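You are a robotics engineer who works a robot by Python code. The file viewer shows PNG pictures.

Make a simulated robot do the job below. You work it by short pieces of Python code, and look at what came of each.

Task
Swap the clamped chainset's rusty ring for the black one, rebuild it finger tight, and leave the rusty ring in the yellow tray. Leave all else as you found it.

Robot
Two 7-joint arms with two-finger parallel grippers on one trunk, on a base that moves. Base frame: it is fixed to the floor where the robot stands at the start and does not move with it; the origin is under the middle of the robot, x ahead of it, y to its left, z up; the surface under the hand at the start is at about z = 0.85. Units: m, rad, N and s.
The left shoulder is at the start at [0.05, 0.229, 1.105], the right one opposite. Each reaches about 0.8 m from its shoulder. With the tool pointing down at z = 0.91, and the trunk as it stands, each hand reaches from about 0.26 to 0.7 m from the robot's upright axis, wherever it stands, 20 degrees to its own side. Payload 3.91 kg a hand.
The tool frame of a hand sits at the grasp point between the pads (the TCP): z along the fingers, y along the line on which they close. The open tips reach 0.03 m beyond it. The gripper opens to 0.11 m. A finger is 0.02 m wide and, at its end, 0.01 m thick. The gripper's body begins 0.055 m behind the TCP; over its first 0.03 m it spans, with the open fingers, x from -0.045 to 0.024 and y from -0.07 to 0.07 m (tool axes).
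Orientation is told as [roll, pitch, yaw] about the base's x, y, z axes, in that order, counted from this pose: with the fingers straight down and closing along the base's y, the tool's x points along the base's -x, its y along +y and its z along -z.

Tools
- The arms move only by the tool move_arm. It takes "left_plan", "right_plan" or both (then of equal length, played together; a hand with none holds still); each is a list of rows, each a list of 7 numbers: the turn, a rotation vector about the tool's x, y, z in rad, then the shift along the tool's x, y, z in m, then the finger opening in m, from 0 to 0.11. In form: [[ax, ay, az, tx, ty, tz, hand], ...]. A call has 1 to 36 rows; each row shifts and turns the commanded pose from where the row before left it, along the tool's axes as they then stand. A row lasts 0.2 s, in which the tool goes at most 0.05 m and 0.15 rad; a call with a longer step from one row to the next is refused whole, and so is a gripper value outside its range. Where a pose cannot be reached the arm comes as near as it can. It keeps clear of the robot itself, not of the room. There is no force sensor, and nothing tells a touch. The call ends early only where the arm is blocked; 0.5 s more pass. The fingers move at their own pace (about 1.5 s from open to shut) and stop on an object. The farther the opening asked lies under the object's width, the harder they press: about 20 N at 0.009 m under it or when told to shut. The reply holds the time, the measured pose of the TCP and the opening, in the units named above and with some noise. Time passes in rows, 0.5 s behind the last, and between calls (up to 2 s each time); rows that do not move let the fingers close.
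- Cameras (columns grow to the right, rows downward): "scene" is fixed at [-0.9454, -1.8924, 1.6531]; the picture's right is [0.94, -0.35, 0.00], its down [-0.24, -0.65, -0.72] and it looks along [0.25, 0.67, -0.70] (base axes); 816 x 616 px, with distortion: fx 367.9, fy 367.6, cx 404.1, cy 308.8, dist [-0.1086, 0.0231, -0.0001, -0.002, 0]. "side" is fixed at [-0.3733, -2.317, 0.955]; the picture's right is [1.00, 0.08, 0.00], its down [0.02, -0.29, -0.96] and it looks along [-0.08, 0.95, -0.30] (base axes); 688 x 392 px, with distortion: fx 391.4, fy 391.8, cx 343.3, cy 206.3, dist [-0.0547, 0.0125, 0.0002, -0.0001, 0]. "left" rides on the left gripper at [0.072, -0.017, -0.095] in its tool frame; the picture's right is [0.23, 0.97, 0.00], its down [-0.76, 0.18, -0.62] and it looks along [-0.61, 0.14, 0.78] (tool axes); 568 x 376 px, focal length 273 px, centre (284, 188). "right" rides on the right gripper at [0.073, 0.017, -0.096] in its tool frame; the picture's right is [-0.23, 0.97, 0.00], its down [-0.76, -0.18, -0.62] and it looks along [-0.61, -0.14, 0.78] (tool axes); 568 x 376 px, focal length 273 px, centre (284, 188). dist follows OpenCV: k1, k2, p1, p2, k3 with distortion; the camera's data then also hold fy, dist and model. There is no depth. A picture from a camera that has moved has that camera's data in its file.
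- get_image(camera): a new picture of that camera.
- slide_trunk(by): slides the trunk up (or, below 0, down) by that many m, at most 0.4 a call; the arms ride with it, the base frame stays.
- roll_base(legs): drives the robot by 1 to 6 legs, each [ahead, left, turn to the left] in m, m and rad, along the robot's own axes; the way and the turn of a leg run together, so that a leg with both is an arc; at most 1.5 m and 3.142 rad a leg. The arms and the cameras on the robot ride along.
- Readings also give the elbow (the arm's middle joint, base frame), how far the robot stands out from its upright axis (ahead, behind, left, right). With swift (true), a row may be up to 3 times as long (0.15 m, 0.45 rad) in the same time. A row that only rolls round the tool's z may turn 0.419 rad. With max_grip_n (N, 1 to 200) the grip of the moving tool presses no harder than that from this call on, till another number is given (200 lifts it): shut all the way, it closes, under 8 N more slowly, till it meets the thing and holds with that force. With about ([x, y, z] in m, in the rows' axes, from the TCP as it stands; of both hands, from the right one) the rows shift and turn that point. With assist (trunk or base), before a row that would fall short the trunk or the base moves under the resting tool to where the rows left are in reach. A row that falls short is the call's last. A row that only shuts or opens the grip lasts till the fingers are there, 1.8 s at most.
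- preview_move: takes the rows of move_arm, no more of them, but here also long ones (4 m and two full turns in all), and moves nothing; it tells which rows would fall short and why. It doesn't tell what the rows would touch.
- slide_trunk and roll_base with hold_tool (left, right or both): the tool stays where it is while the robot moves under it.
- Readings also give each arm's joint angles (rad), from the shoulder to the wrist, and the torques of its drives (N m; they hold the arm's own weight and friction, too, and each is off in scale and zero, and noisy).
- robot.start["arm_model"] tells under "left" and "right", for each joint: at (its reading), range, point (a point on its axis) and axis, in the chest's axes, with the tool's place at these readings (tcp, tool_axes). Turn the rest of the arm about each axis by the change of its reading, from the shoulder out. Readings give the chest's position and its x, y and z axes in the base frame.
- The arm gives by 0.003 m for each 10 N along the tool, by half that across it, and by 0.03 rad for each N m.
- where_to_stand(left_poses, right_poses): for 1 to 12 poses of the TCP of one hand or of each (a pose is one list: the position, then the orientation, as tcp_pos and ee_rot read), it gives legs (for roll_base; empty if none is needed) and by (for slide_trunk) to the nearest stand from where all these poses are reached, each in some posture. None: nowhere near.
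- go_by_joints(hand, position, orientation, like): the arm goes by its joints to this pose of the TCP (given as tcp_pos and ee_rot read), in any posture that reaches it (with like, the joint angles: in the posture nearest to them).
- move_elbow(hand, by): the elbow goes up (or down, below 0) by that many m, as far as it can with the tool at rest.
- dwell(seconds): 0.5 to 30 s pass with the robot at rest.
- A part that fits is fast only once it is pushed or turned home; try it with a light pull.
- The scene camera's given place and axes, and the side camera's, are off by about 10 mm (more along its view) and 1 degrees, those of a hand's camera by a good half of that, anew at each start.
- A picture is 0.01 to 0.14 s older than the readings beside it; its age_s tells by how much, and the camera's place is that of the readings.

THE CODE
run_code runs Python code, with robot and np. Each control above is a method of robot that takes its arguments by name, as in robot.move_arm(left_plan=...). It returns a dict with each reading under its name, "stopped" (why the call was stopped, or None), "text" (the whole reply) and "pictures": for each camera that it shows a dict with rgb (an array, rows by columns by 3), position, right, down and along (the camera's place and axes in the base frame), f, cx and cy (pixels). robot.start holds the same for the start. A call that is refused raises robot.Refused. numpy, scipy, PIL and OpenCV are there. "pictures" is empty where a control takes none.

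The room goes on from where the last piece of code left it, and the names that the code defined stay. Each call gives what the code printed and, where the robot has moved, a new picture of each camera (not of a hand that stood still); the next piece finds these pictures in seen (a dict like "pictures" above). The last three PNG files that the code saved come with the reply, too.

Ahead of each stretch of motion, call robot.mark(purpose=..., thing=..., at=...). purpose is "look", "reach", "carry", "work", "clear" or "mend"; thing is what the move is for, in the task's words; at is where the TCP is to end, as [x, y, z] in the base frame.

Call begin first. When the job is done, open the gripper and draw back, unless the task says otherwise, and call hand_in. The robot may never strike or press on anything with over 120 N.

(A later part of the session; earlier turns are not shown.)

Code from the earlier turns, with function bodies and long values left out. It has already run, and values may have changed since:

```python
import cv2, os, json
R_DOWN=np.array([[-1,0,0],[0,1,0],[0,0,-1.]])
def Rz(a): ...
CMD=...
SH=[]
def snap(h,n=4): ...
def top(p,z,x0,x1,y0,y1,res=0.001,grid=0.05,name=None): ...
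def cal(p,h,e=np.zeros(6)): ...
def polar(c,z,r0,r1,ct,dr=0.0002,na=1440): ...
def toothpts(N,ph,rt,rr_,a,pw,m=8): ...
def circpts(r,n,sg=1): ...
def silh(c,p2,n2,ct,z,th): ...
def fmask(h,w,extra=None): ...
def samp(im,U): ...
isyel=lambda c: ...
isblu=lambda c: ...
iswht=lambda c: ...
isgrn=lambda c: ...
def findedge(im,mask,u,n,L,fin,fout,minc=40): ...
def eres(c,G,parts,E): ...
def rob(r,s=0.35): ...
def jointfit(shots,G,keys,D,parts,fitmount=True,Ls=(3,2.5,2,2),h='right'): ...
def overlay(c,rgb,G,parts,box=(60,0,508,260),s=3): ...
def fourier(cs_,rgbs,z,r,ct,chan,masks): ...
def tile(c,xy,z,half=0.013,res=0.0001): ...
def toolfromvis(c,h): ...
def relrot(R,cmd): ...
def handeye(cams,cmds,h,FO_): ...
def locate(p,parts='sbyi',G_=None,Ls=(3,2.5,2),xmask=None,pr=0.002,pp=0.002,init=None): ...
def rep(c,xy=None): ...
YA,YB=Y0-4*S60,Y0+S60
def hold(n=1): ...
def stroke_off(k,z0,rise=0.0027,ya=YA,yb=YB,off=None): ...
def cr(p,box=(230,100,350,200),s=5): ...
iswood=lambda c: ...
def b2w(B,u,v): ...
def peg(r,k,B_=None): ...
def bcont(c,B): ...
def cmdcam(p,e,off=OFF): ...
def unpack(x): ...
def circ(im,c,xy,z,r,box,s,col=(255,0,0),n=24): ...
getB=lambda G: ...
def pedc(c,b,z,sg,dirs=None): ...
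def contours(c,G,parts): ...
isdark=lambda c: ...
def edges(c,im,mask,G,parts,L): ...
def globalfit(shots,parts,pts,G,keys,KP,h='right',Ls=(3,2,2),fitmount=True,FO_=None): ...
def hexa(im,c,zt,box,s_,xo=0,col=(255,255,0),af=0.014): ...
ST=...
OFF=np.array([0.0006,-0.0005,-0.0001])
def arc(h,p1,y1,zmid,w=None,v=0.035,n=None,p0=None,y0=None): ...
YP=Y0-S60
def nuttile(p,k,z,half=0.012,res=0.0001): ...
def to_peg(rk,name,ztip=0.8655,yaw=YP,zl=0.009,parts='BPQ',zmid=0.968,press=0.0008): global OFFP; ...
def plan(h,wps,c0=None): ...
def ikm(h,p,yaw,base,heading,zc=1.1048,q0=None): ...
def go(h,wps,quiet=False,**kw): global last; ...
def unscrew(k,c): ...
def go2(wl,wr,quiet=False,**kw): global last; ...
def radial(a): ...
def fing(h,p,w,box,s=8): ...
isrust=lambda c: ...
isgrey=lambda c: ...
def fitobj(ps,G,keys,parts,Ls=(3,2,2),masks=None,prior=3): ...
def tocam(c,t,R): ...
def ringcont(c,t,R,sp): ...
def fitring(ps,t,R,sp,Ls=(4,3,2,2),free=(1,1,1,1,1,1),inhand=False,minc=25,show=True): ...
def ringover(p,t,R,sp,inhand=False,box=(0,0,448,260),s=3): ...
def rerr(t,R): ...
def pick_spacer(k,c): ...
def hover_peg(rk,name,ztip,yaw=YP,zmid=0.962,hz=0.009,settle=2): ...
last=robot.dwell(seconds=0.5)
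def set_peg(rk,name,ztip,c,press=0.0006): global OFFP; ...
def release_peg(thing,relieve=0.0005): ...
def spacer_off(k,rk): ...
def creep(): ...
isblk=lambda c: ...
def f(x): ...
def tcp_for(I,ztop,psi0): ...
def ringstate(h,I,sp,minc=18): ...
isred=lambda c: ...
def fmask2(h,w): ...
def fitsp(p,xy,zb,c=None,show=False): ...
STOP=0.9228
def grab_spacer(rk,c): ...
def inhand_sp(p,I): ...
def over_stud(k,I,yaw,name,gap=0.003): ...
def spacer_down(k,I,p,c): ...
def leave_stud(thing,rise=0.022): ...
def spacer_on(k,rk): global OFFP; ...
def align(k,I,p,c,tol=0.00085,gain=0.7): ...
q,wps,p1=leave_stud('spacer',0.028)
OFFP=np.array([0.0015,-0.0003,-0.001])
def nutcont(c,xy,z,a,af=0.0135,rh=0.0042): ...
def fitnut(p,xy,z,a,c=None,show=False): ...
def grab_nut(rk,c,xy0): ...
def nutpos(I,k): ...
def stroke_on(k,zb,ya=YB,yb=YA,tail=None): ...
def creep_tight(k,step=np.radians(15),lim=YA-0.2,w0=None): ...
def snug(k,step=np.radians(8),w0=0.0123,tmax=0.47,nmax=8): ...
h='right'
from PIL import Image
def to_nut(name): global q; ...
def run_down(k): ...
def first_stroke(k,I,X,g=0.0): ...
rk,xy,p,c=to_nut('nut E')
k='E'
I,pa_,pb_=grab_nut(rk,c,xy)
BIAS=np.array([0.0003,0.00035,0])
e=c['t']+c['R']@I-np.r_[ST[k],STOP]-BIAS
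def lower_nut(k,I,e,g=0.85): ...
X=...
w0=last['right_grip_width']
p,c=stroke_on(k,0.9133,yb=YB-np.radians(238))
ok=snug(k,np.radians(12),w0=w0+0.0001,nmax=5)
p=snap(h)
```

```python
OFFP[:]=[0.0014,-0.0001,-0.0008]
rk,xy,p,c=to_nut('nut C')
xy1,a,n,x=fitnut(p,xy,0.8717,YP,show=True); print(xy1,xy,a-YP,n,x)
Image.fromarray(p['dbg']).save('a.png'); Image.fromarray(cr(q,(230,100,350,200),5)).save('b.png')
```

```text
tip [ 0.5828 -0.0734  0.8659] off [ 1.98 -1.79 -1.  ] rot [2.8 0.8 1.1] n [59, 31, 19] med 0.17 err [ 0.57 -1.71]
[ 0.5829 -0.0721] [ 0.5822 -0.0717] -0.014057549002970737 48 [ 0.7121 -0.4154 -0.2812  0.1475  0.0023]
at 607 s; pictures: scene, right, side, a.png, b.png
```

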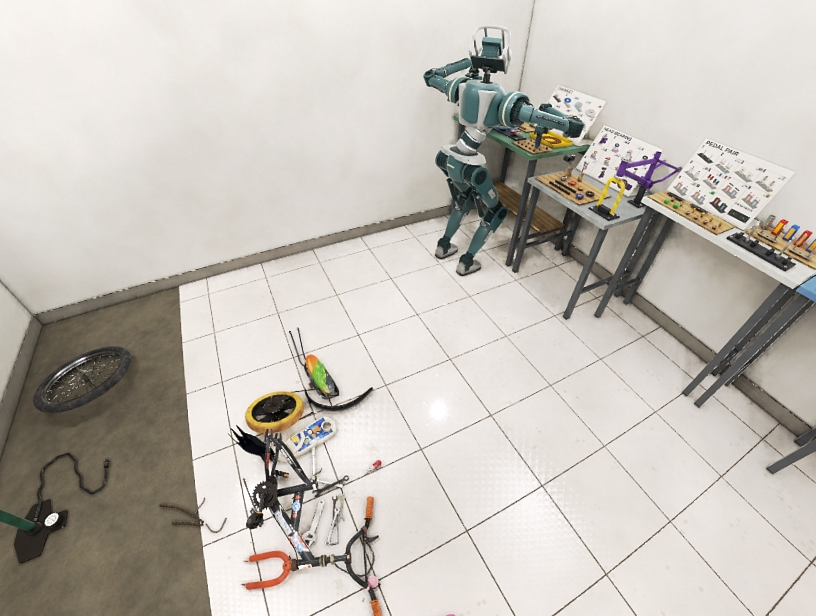

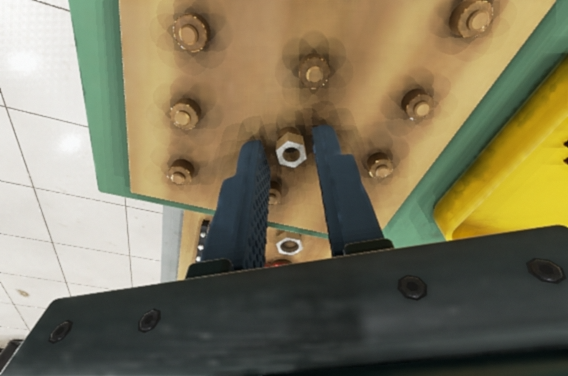

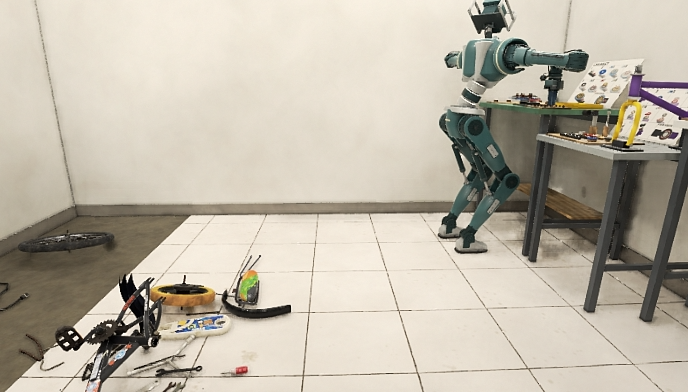

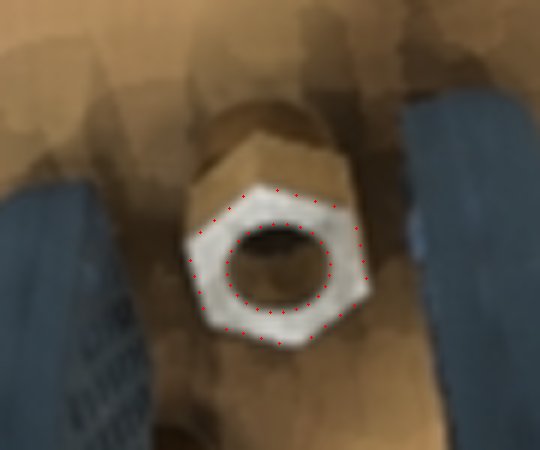

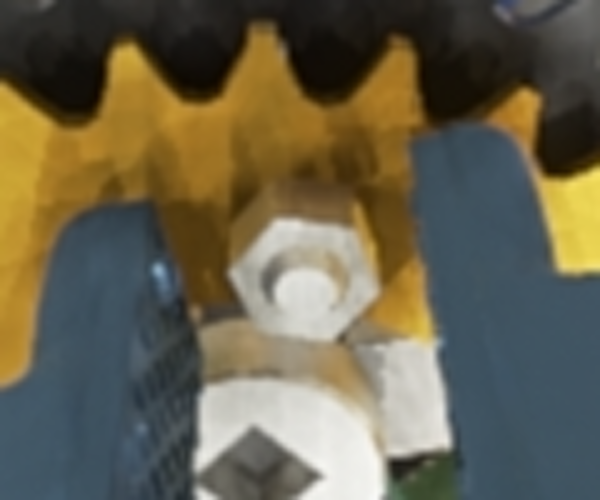

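```python
k='C'
I,pa_,pb_=grab_nut(rk,c,xy)
OFF[:]=np.array([-0.0009,0.0001,0.0005])-BIAS
p,c=over_stud(k,I,YB,'nut'); rep(c)
e=c['t']+c['R']@I-np.r_[ST[k],STOP]-BIAS; print('err',(e*1000).round(2))
Image.fromarray(pb_['dbg']).save('a.png'); Image.fromarray(cr(p,(230,100,350,200),5)).save('b.png')
```

```text
before close [-0.14 -1.3  -0.15] hex -0.014 48 [ 0.71 -0.42 -0.28  0.15  0.  ]
in hand [-0.14  0.62 32.52] [-0.88 -0.31 32.52] 32 0.0125
tip [0.5533 0.3236 0.9282] off [-1.06 -0.06  0.4 ] rot [ 3.7 -2.3  0.2] n [172, 37] med 0.10
err [-0.13 -0.11  2.93]
at 613 s; pictures: scene, right, side, a.png, b.png
```

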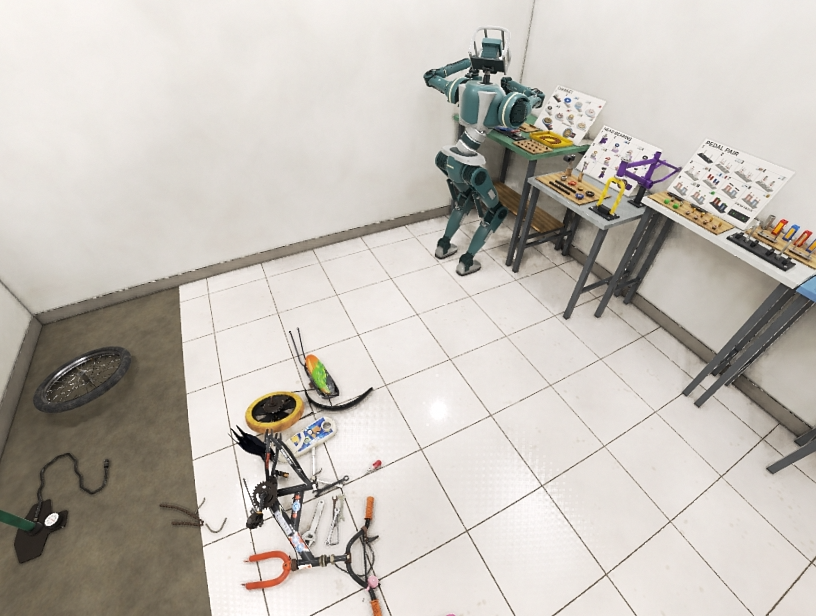

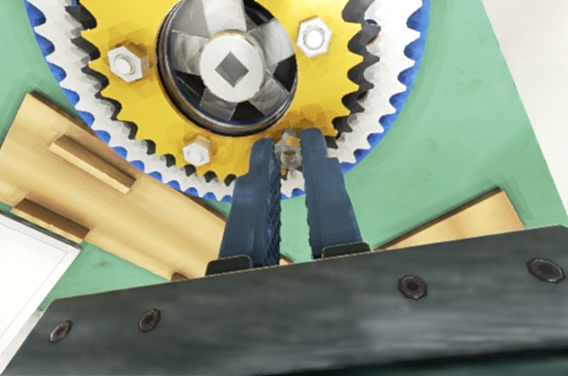

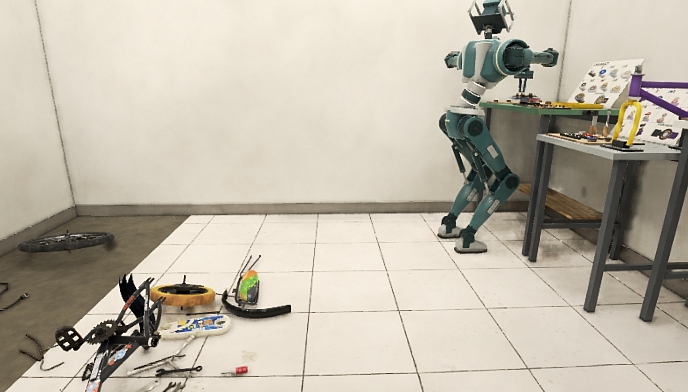

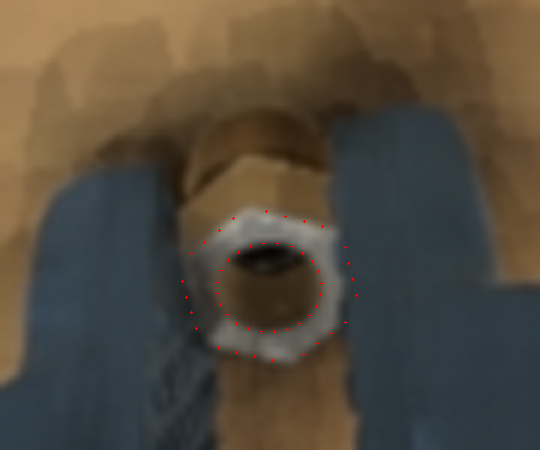

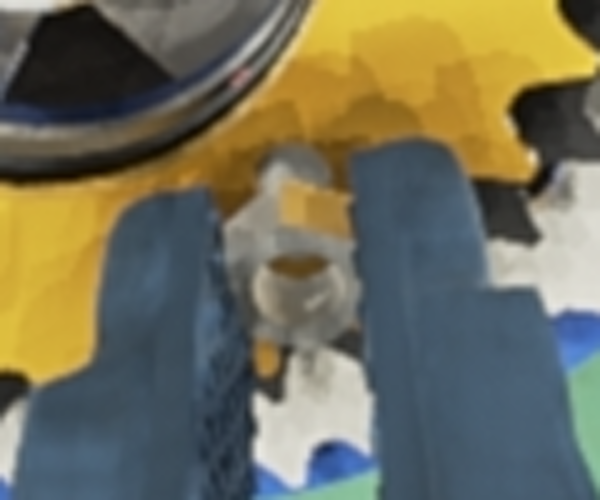

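```python
p,c,X=lower_nut(k,I,e)
Image.fromarray(cr(p,(230,100,350,200),5)).save('a.png')
if X[2]<STOP-0.0012:
    OFF[:]=np.array([-0.0003,0.0001,0.0002])+np.r_[(Rz(YA)@R_DOWN@I)[:2],0]*0.7
    p,c,X=first_stroke(k,I,X)
    Image.fromarray(cr(p,(230,100,350,200),5)).save('b.png')
```

```text
nut xy err [0.7  0.85] bottom 0.9196 off [-0.66  0.5   0.18] rot [ 4.2 -1.7 -1.7] w 0.0125 tq [-0.12, -0.04, 0.02]
  nut xy err [0.58 0.67] bottom 0.9167 off [-0.78  0.33  1.37] rot [ 1.1 -2.5 -1.5] w 0.0125 tq [0.16, 0.13, 0.12]
  nut xy err [-0.25  0.35] bottom 0.9157 off [-0.41  0.34  0.86] rot [-3.5 -1.5 -1.4] w 0.0125 tq [0.26, 0.43, 0.06]
at 618 s; pictures: scene, right, side, a.png, b.png
```

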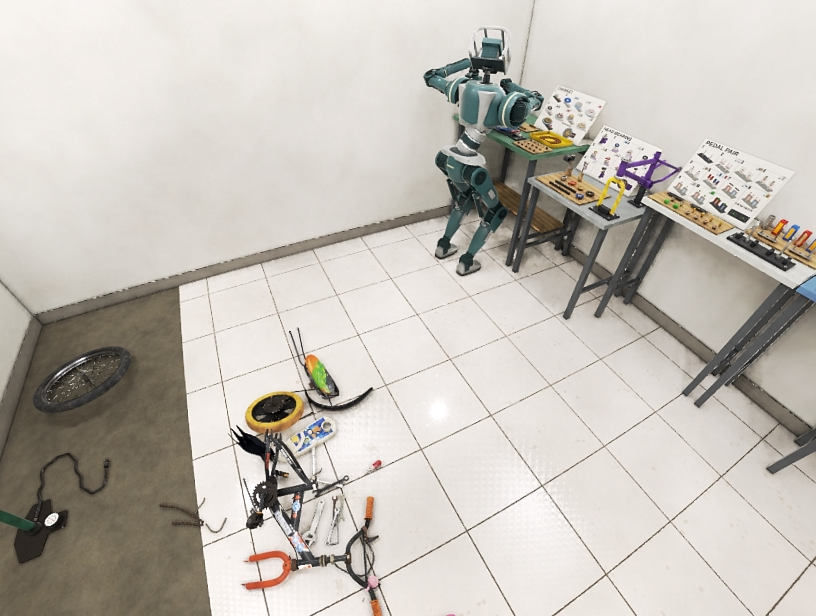

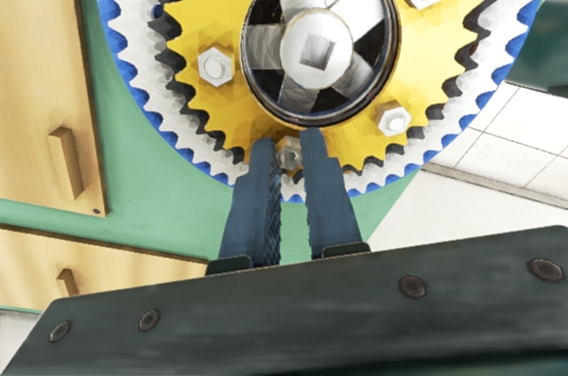

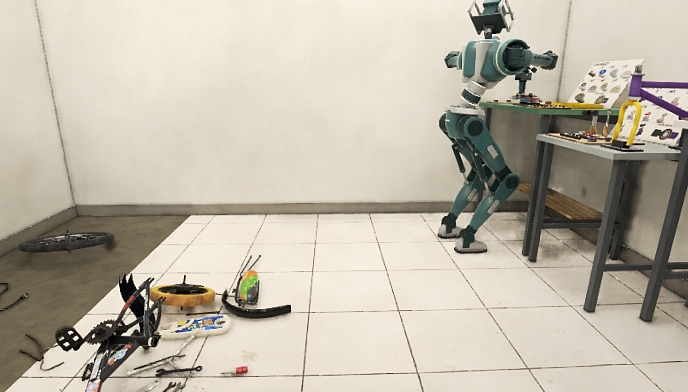

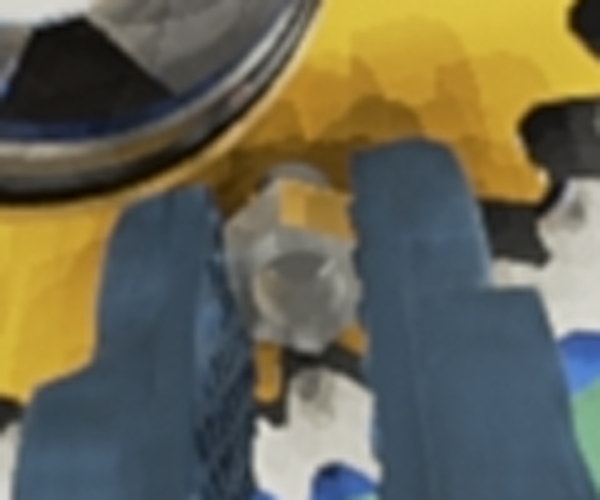

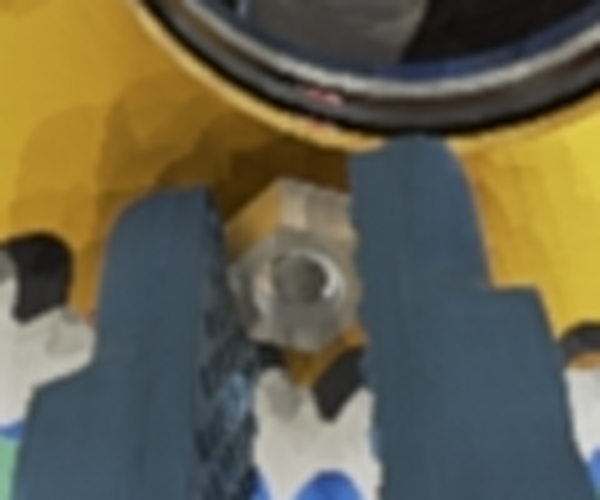

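```python
OFF[:]=[-0.0002,0.0,-0.0001]
p,c=run_down(k)
Image.fromarray(cr(p,(230,100,350,200),5)).save('a.png')
w0=last['right_grip_width']
assert w0<0.0131 and abs(last['right_joint torques'][6])<0.2
p,c=stroke_on(k,0.9133,yb=YB-np.radians(240))
ok=snug(k,np.radians(12),w0=w0+0.0001,nmax=5); print(ok)
p=snap(h); Image.fromarray(cr(p,(230,100,350,200),5)).save('b.png')
```

```text
tip [0.5536 0.3237 0.9175] off [ 0.09 -0.28 -0.35] rot [-1.9 -4.7  4.9] n [163, 36] med 0.10 err [ 0.24 -0.29]
   w 0.0125 tq [0.52, -0.23, 0.09] yaw 2.208
tip [0.5536 0.3238 0.917 ] off [ 0.08 -0.15 -0.15] rot [ 0.2 -5.1  7. ] n [163, 36] med 0.10 err [ 0.23 -0.16]
   w 0.0125 tq [0.64, -0.31, 0.07] yaw 2.213
tip [0.5537 0.3238 0.9163] off [ 0.17 -0.21  0.09] rot [-3.9 -1.6 -5.8] n [162, 36] med 0.10 err [ 0.32 -0.22]
   w 0.0125 tq [0.48, -0.17, 0.07] yaw 2.205
tip [0.5544 0.3237 0.9152] off [ 0.84 -0.25 -0.26] rot [-4.5 -2.2  6.2] n [158, 35] med 0.11 err [ 1.   -0.26]
   w 0.0125 tq [0.27, -0.34, 0.05] yaw -3.027
  turned 252 deg  tq7 0.01  w 0.0125 lag 0.000
  turned 264 deg  tq7 0.21  w 0.0126 lag 0.005
  turned 276 deg  tq7 0.24  w 0.0132 lag 0.005
True
at 648 s; pictures: scene, right, side, a.png, b.png
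```

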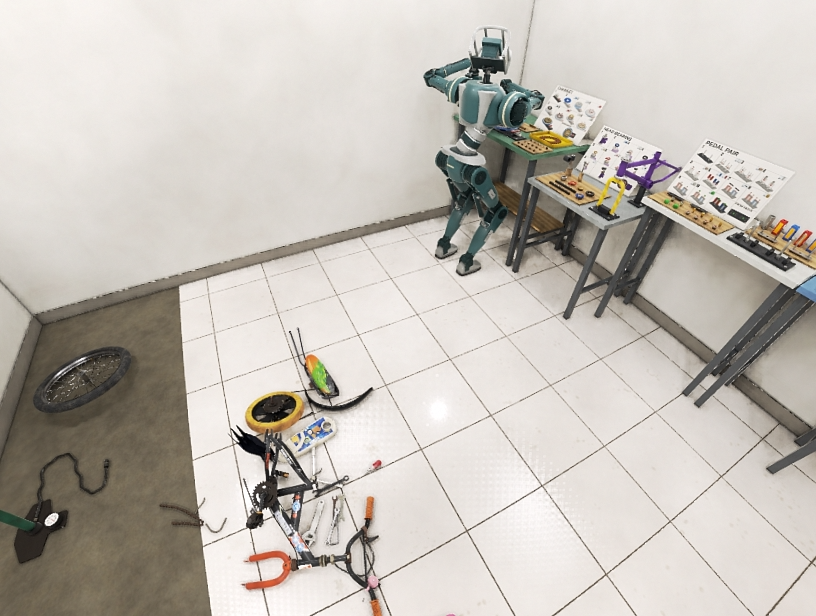

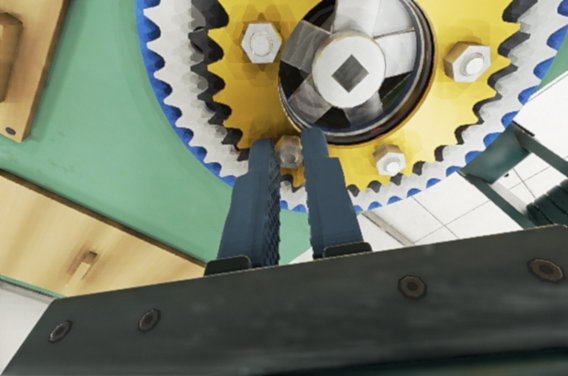

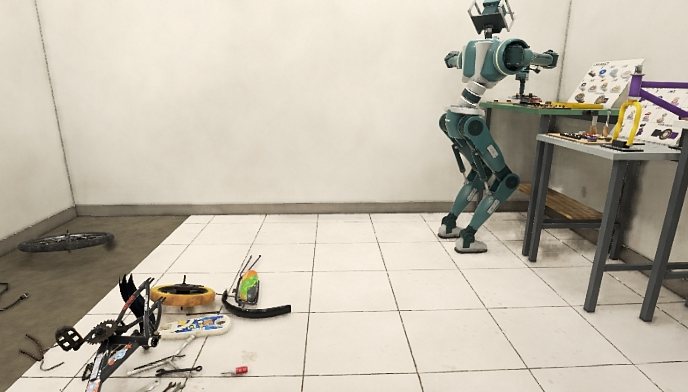

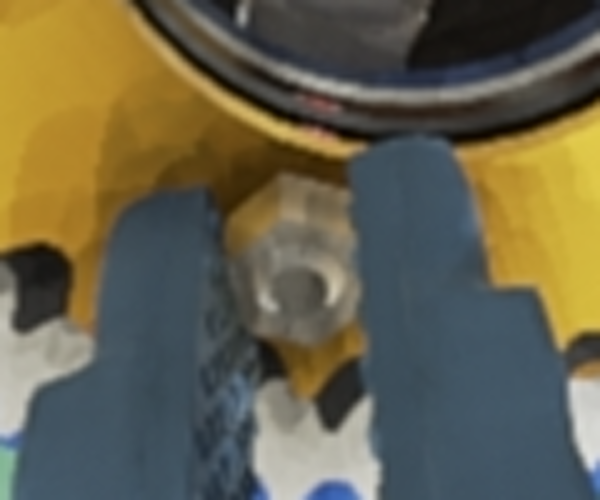

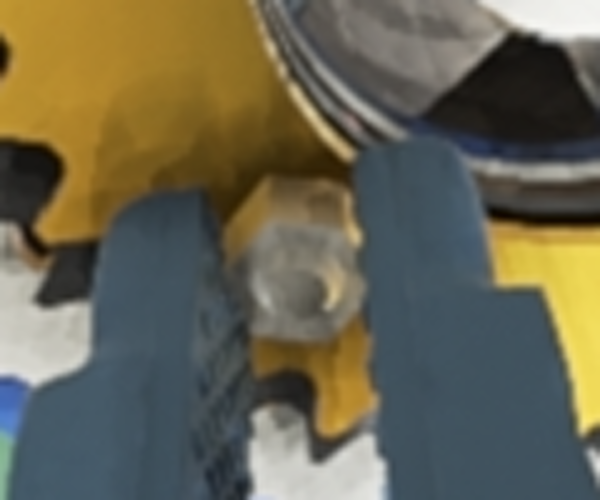

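```python
q,wps,p1=leave_stud('nut')
c=locate(q,'sb'); rep(c)
# the pictures taken at each release (open 0.024 at a stud)
rel=[s for s in SH if s['h']=='right' and abs(s['cmd']['w']-0.024)<1e-6 and s['cmd']['yaw']<-3.4 and s['cmd']['p'][2]<0.95][-5:]
tiles=[]
for s in rel:
    c=locate(s,'sb'); kk=min(ST,key=lambda z:np.linalg.norm(ST[z]-c['tip'][:2])); print(kk,round(np.degrees(YB-s['cmd']['yaw'])),c['med'])
    tiles.append(np.hstack([nuttile(s,kk,0.9205),nuttile(s,kk,0.9228)]))
Image.fromarray(np.vstack([np.hstack(tiles[:2]),np.hstack(tiles[2:4]),np.hstack([tiles[4],tiles[4]*0])])).save('a.png')
Image.fromarray(q['rgb']).resize((1136,752),Image.LANCZOS).save('b.png')
```

```text
tip [0.5531 0.324  0.9161] off [-0.42  0.   -0.14] rot [ 0.3 -2.2  2.6] n [162, 34] med 0.09
A 271 0.10191884904825048
D 271 0.12747597628310833
B 283 0.10386720123610385
E 274 0.11752862272430929
C 276 0.09098210633230651
at 649 s; pictures: scene, right, side, a.png, b.png
```

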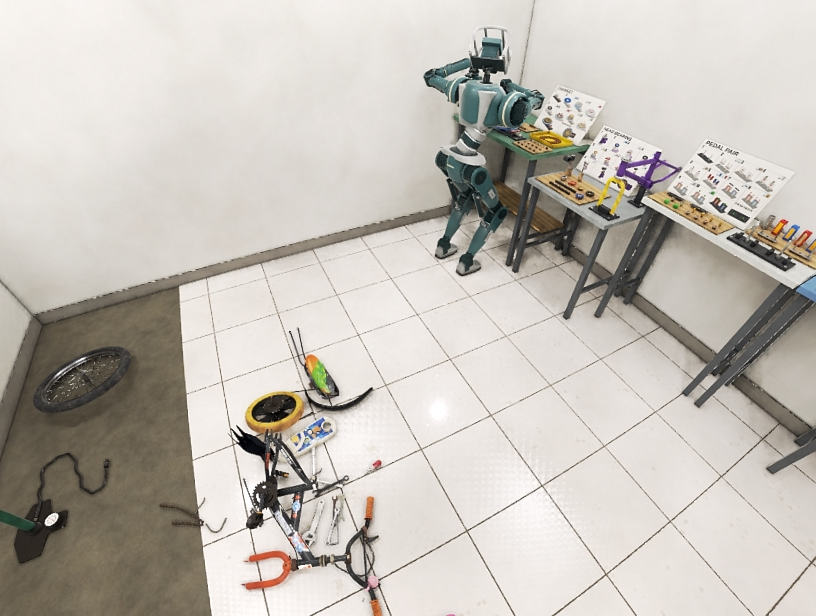

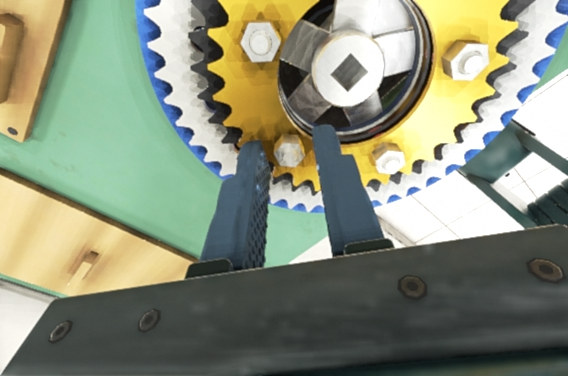

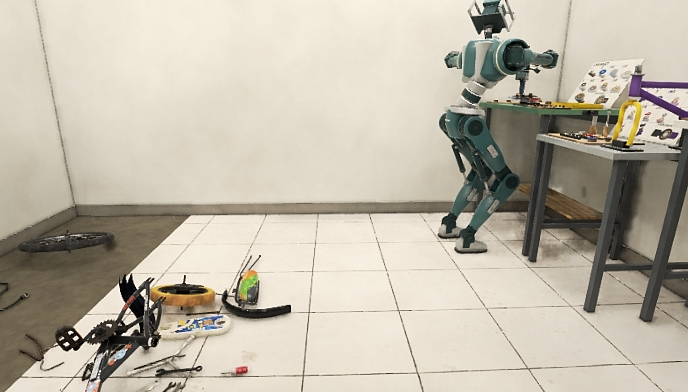

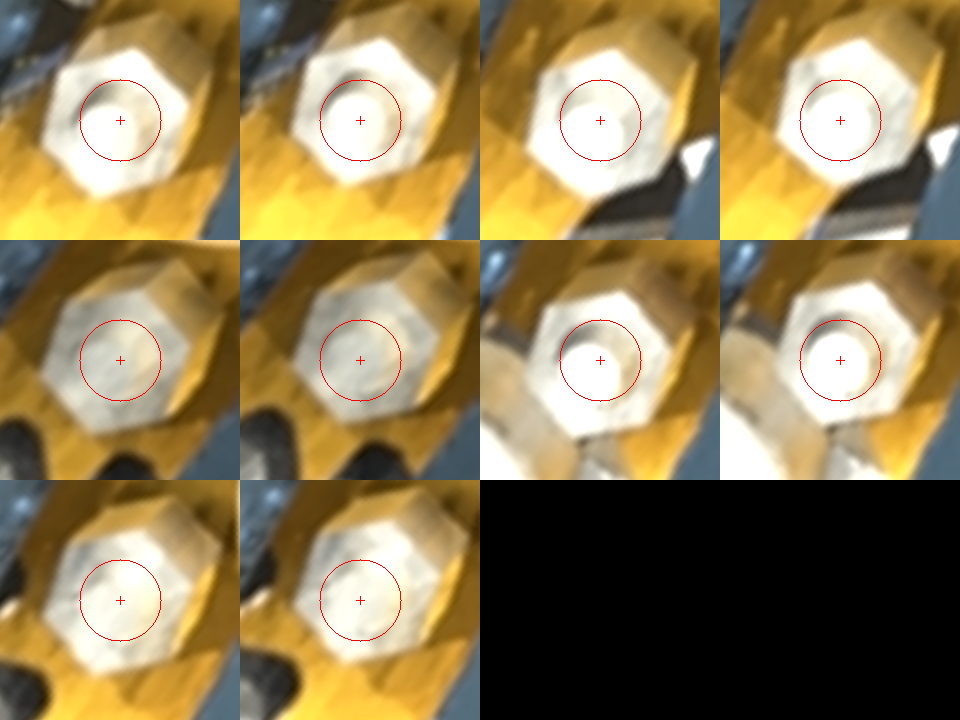

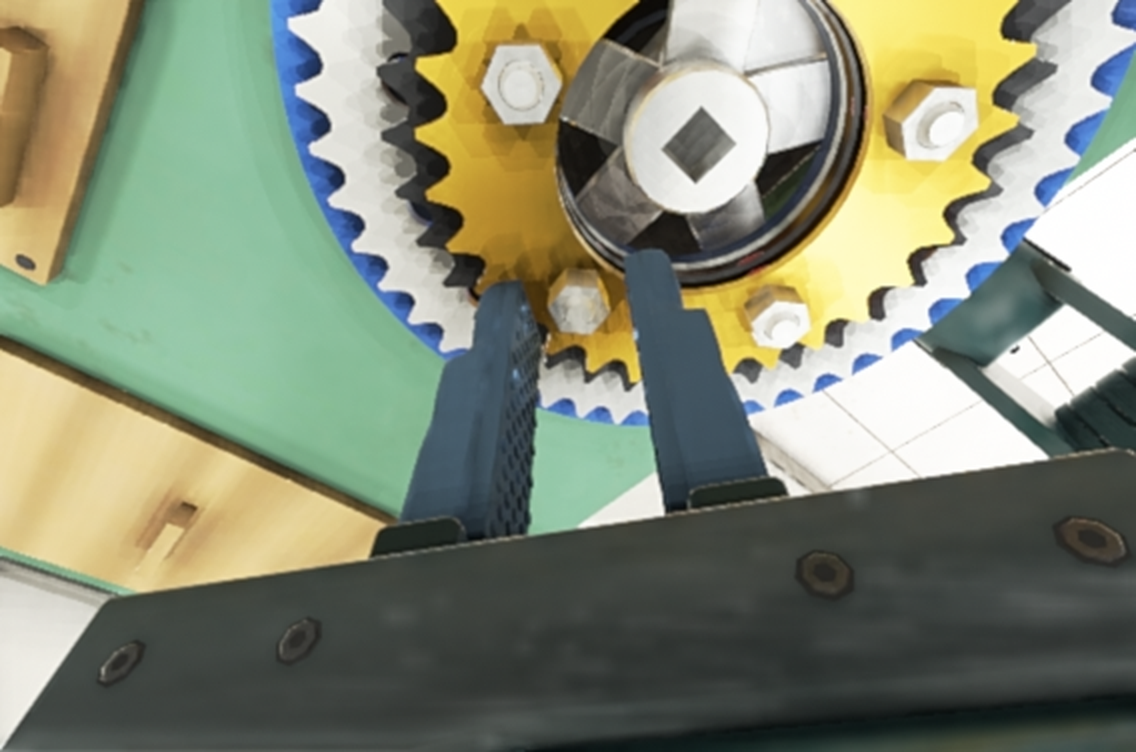

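```python
end=np.array([0.47,0.06,1.07])
robot.mark(purpose="clear",thing="rebuilt chainset",at=list(end))
go(h,wps+arc(h,end,-0.2,1.07,w=0.07,p0=p1)+[hold(1)])
pr=snap('right'); pl=robot.get_image(camera='left')['pictures']['left']
Image.fromarray(pr['rgb']).resize((1136,752),Image.LANCZOS).save('a.png'); Image.fromarray(pl['rgb']).resize((1136,752),Image.LANCZOS).save('b.png')
s=np.mean([robot.get_image(camera='scene')['pictures']['scene']['rgb'].astype(float) for i in range(6)],0).astype(np.uint8)
s0=robot.start['pictures']['scene']['rgb']
Image.fromarray(np.vstack([cv2.resize(z[70:290,440:816],None,fx=3,fy=3,interpolation=cv2.INTER_CUBIC) for z in (s0,s)])).save('c.png')
```

```text
right t=654.5 p=[0.4697, 0.0599, 1.069] rot=[0.004, -0.003, -0.194] w=0.0693 q=[1.874, 0.449, -1.244, 2.257, -1.068, 1.73, -0.782] tq=[9.88, -0.41, 4.38, -3.74, -0.18, -0.04, 0.07] stop=None
at 654 s; pictures: scene, right, side, a.png, b.png, c.png
```

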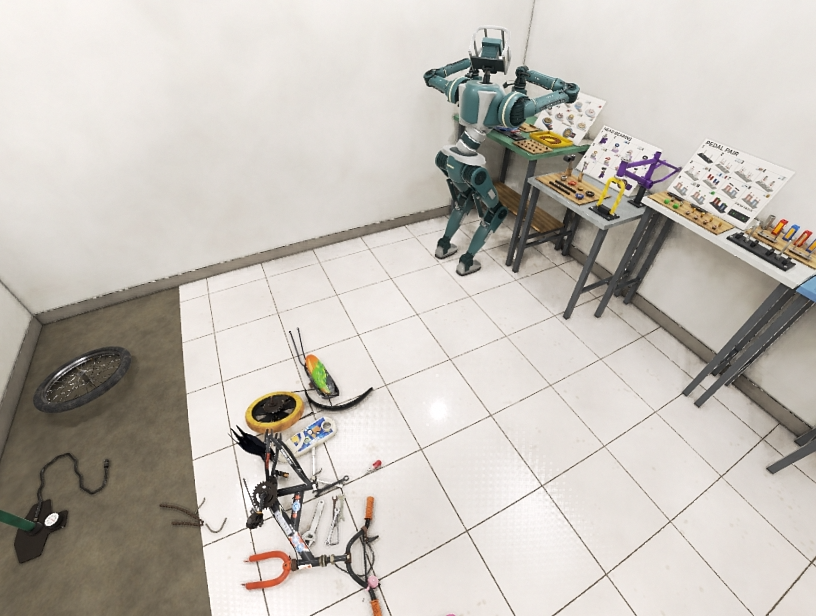

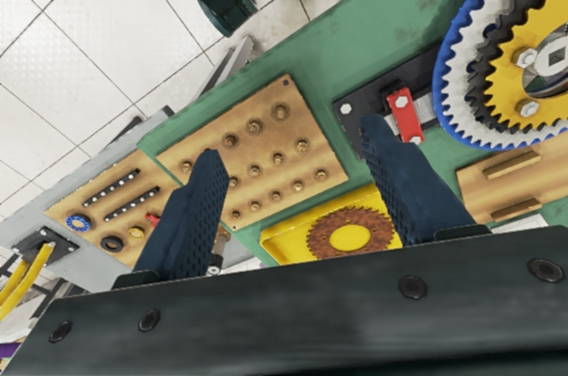

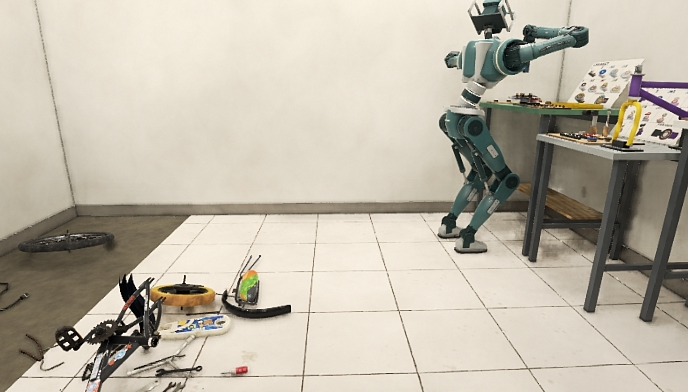

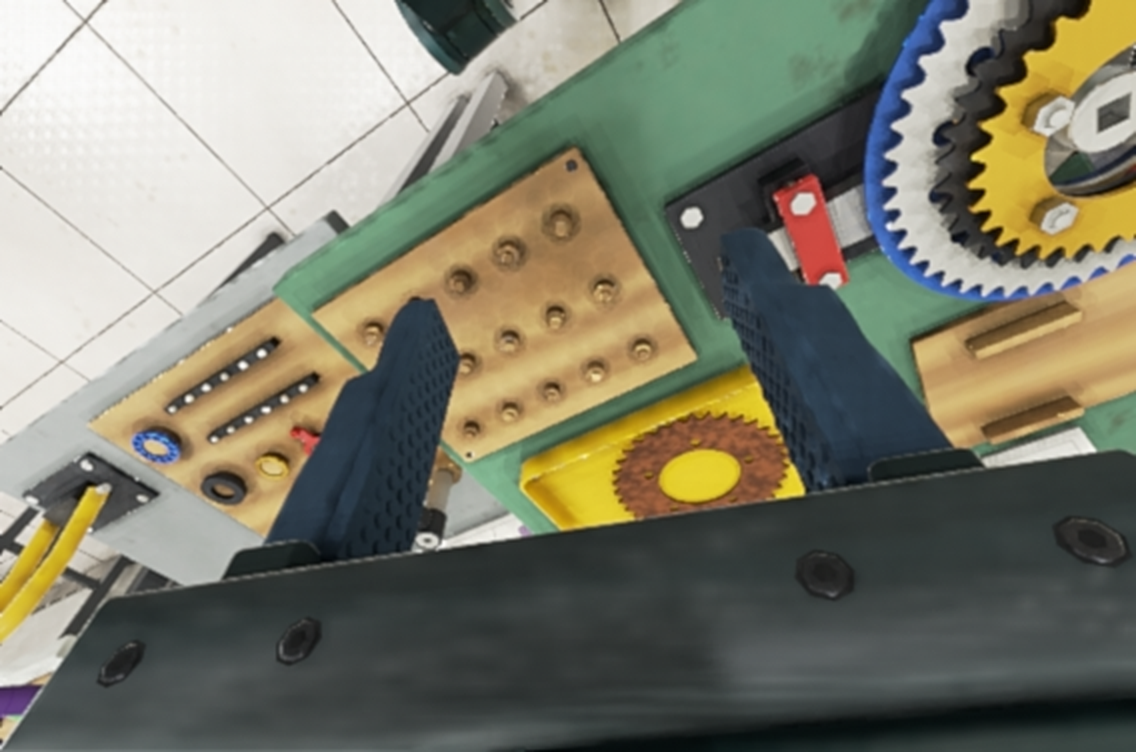

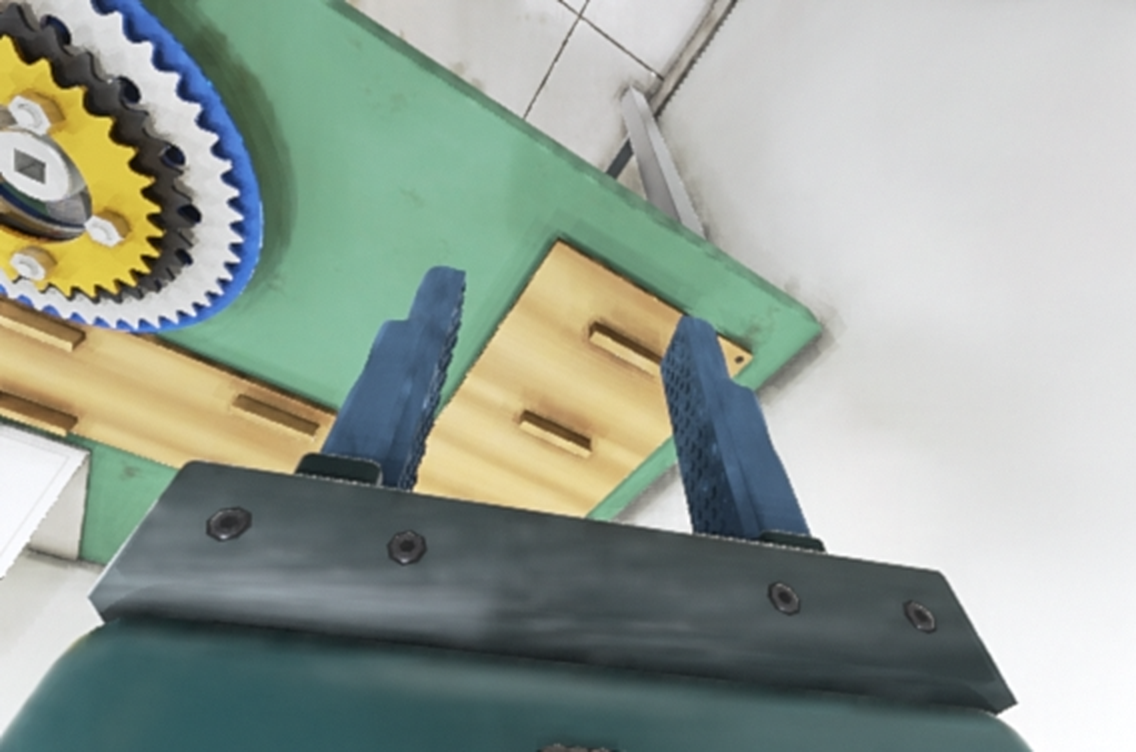

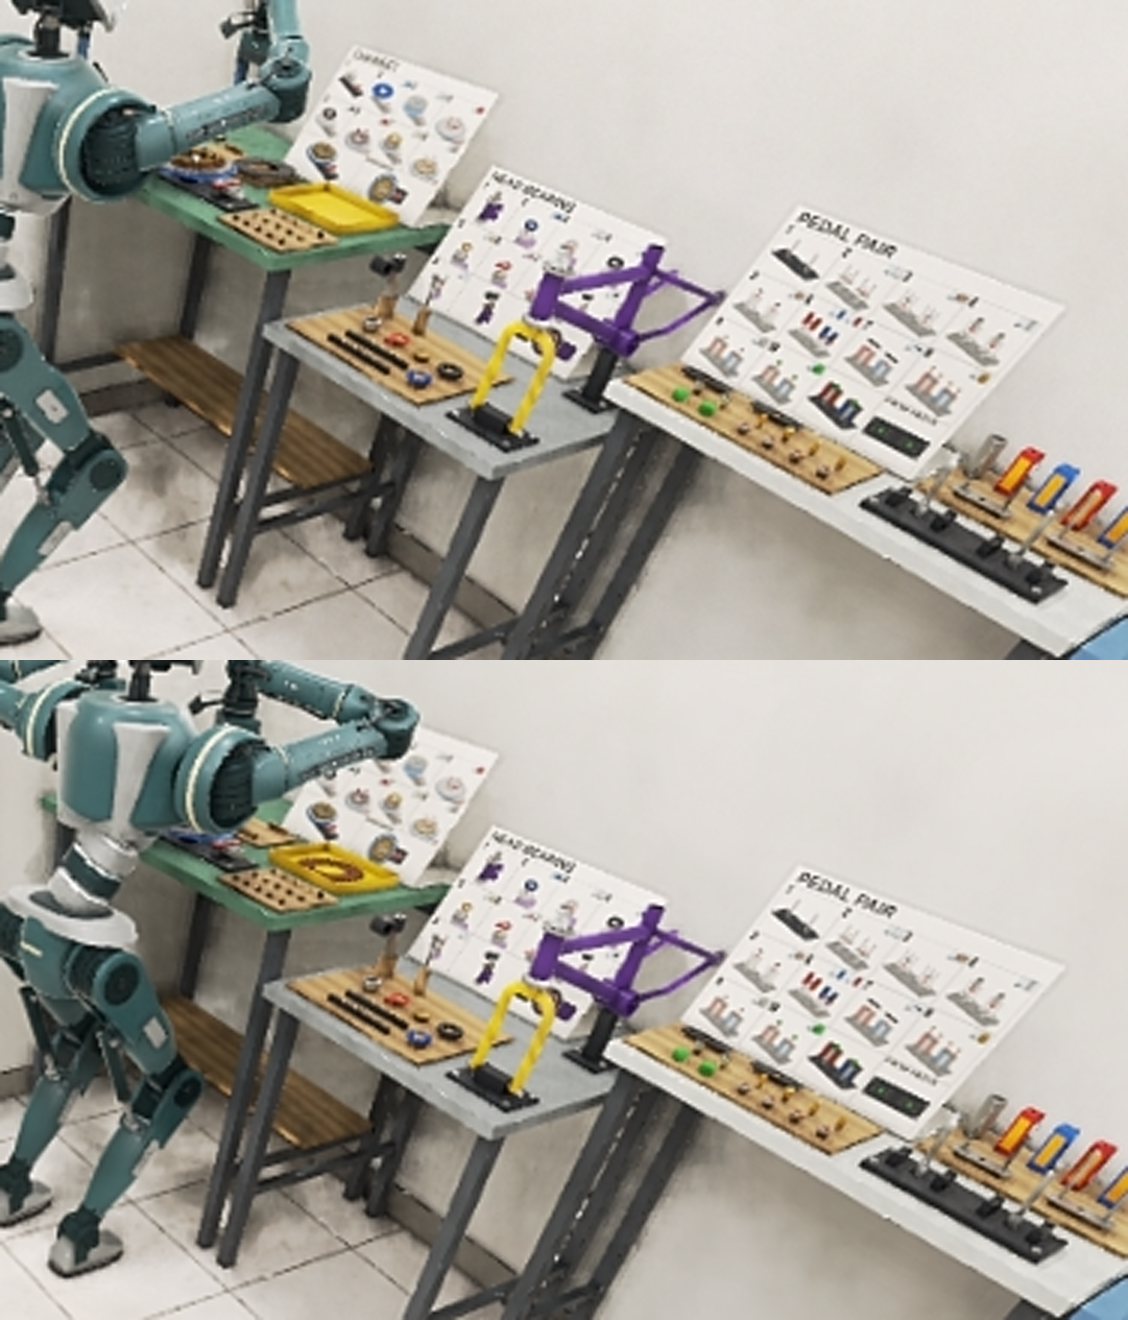

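Request:
hand_in()

```text
Handed in.
```

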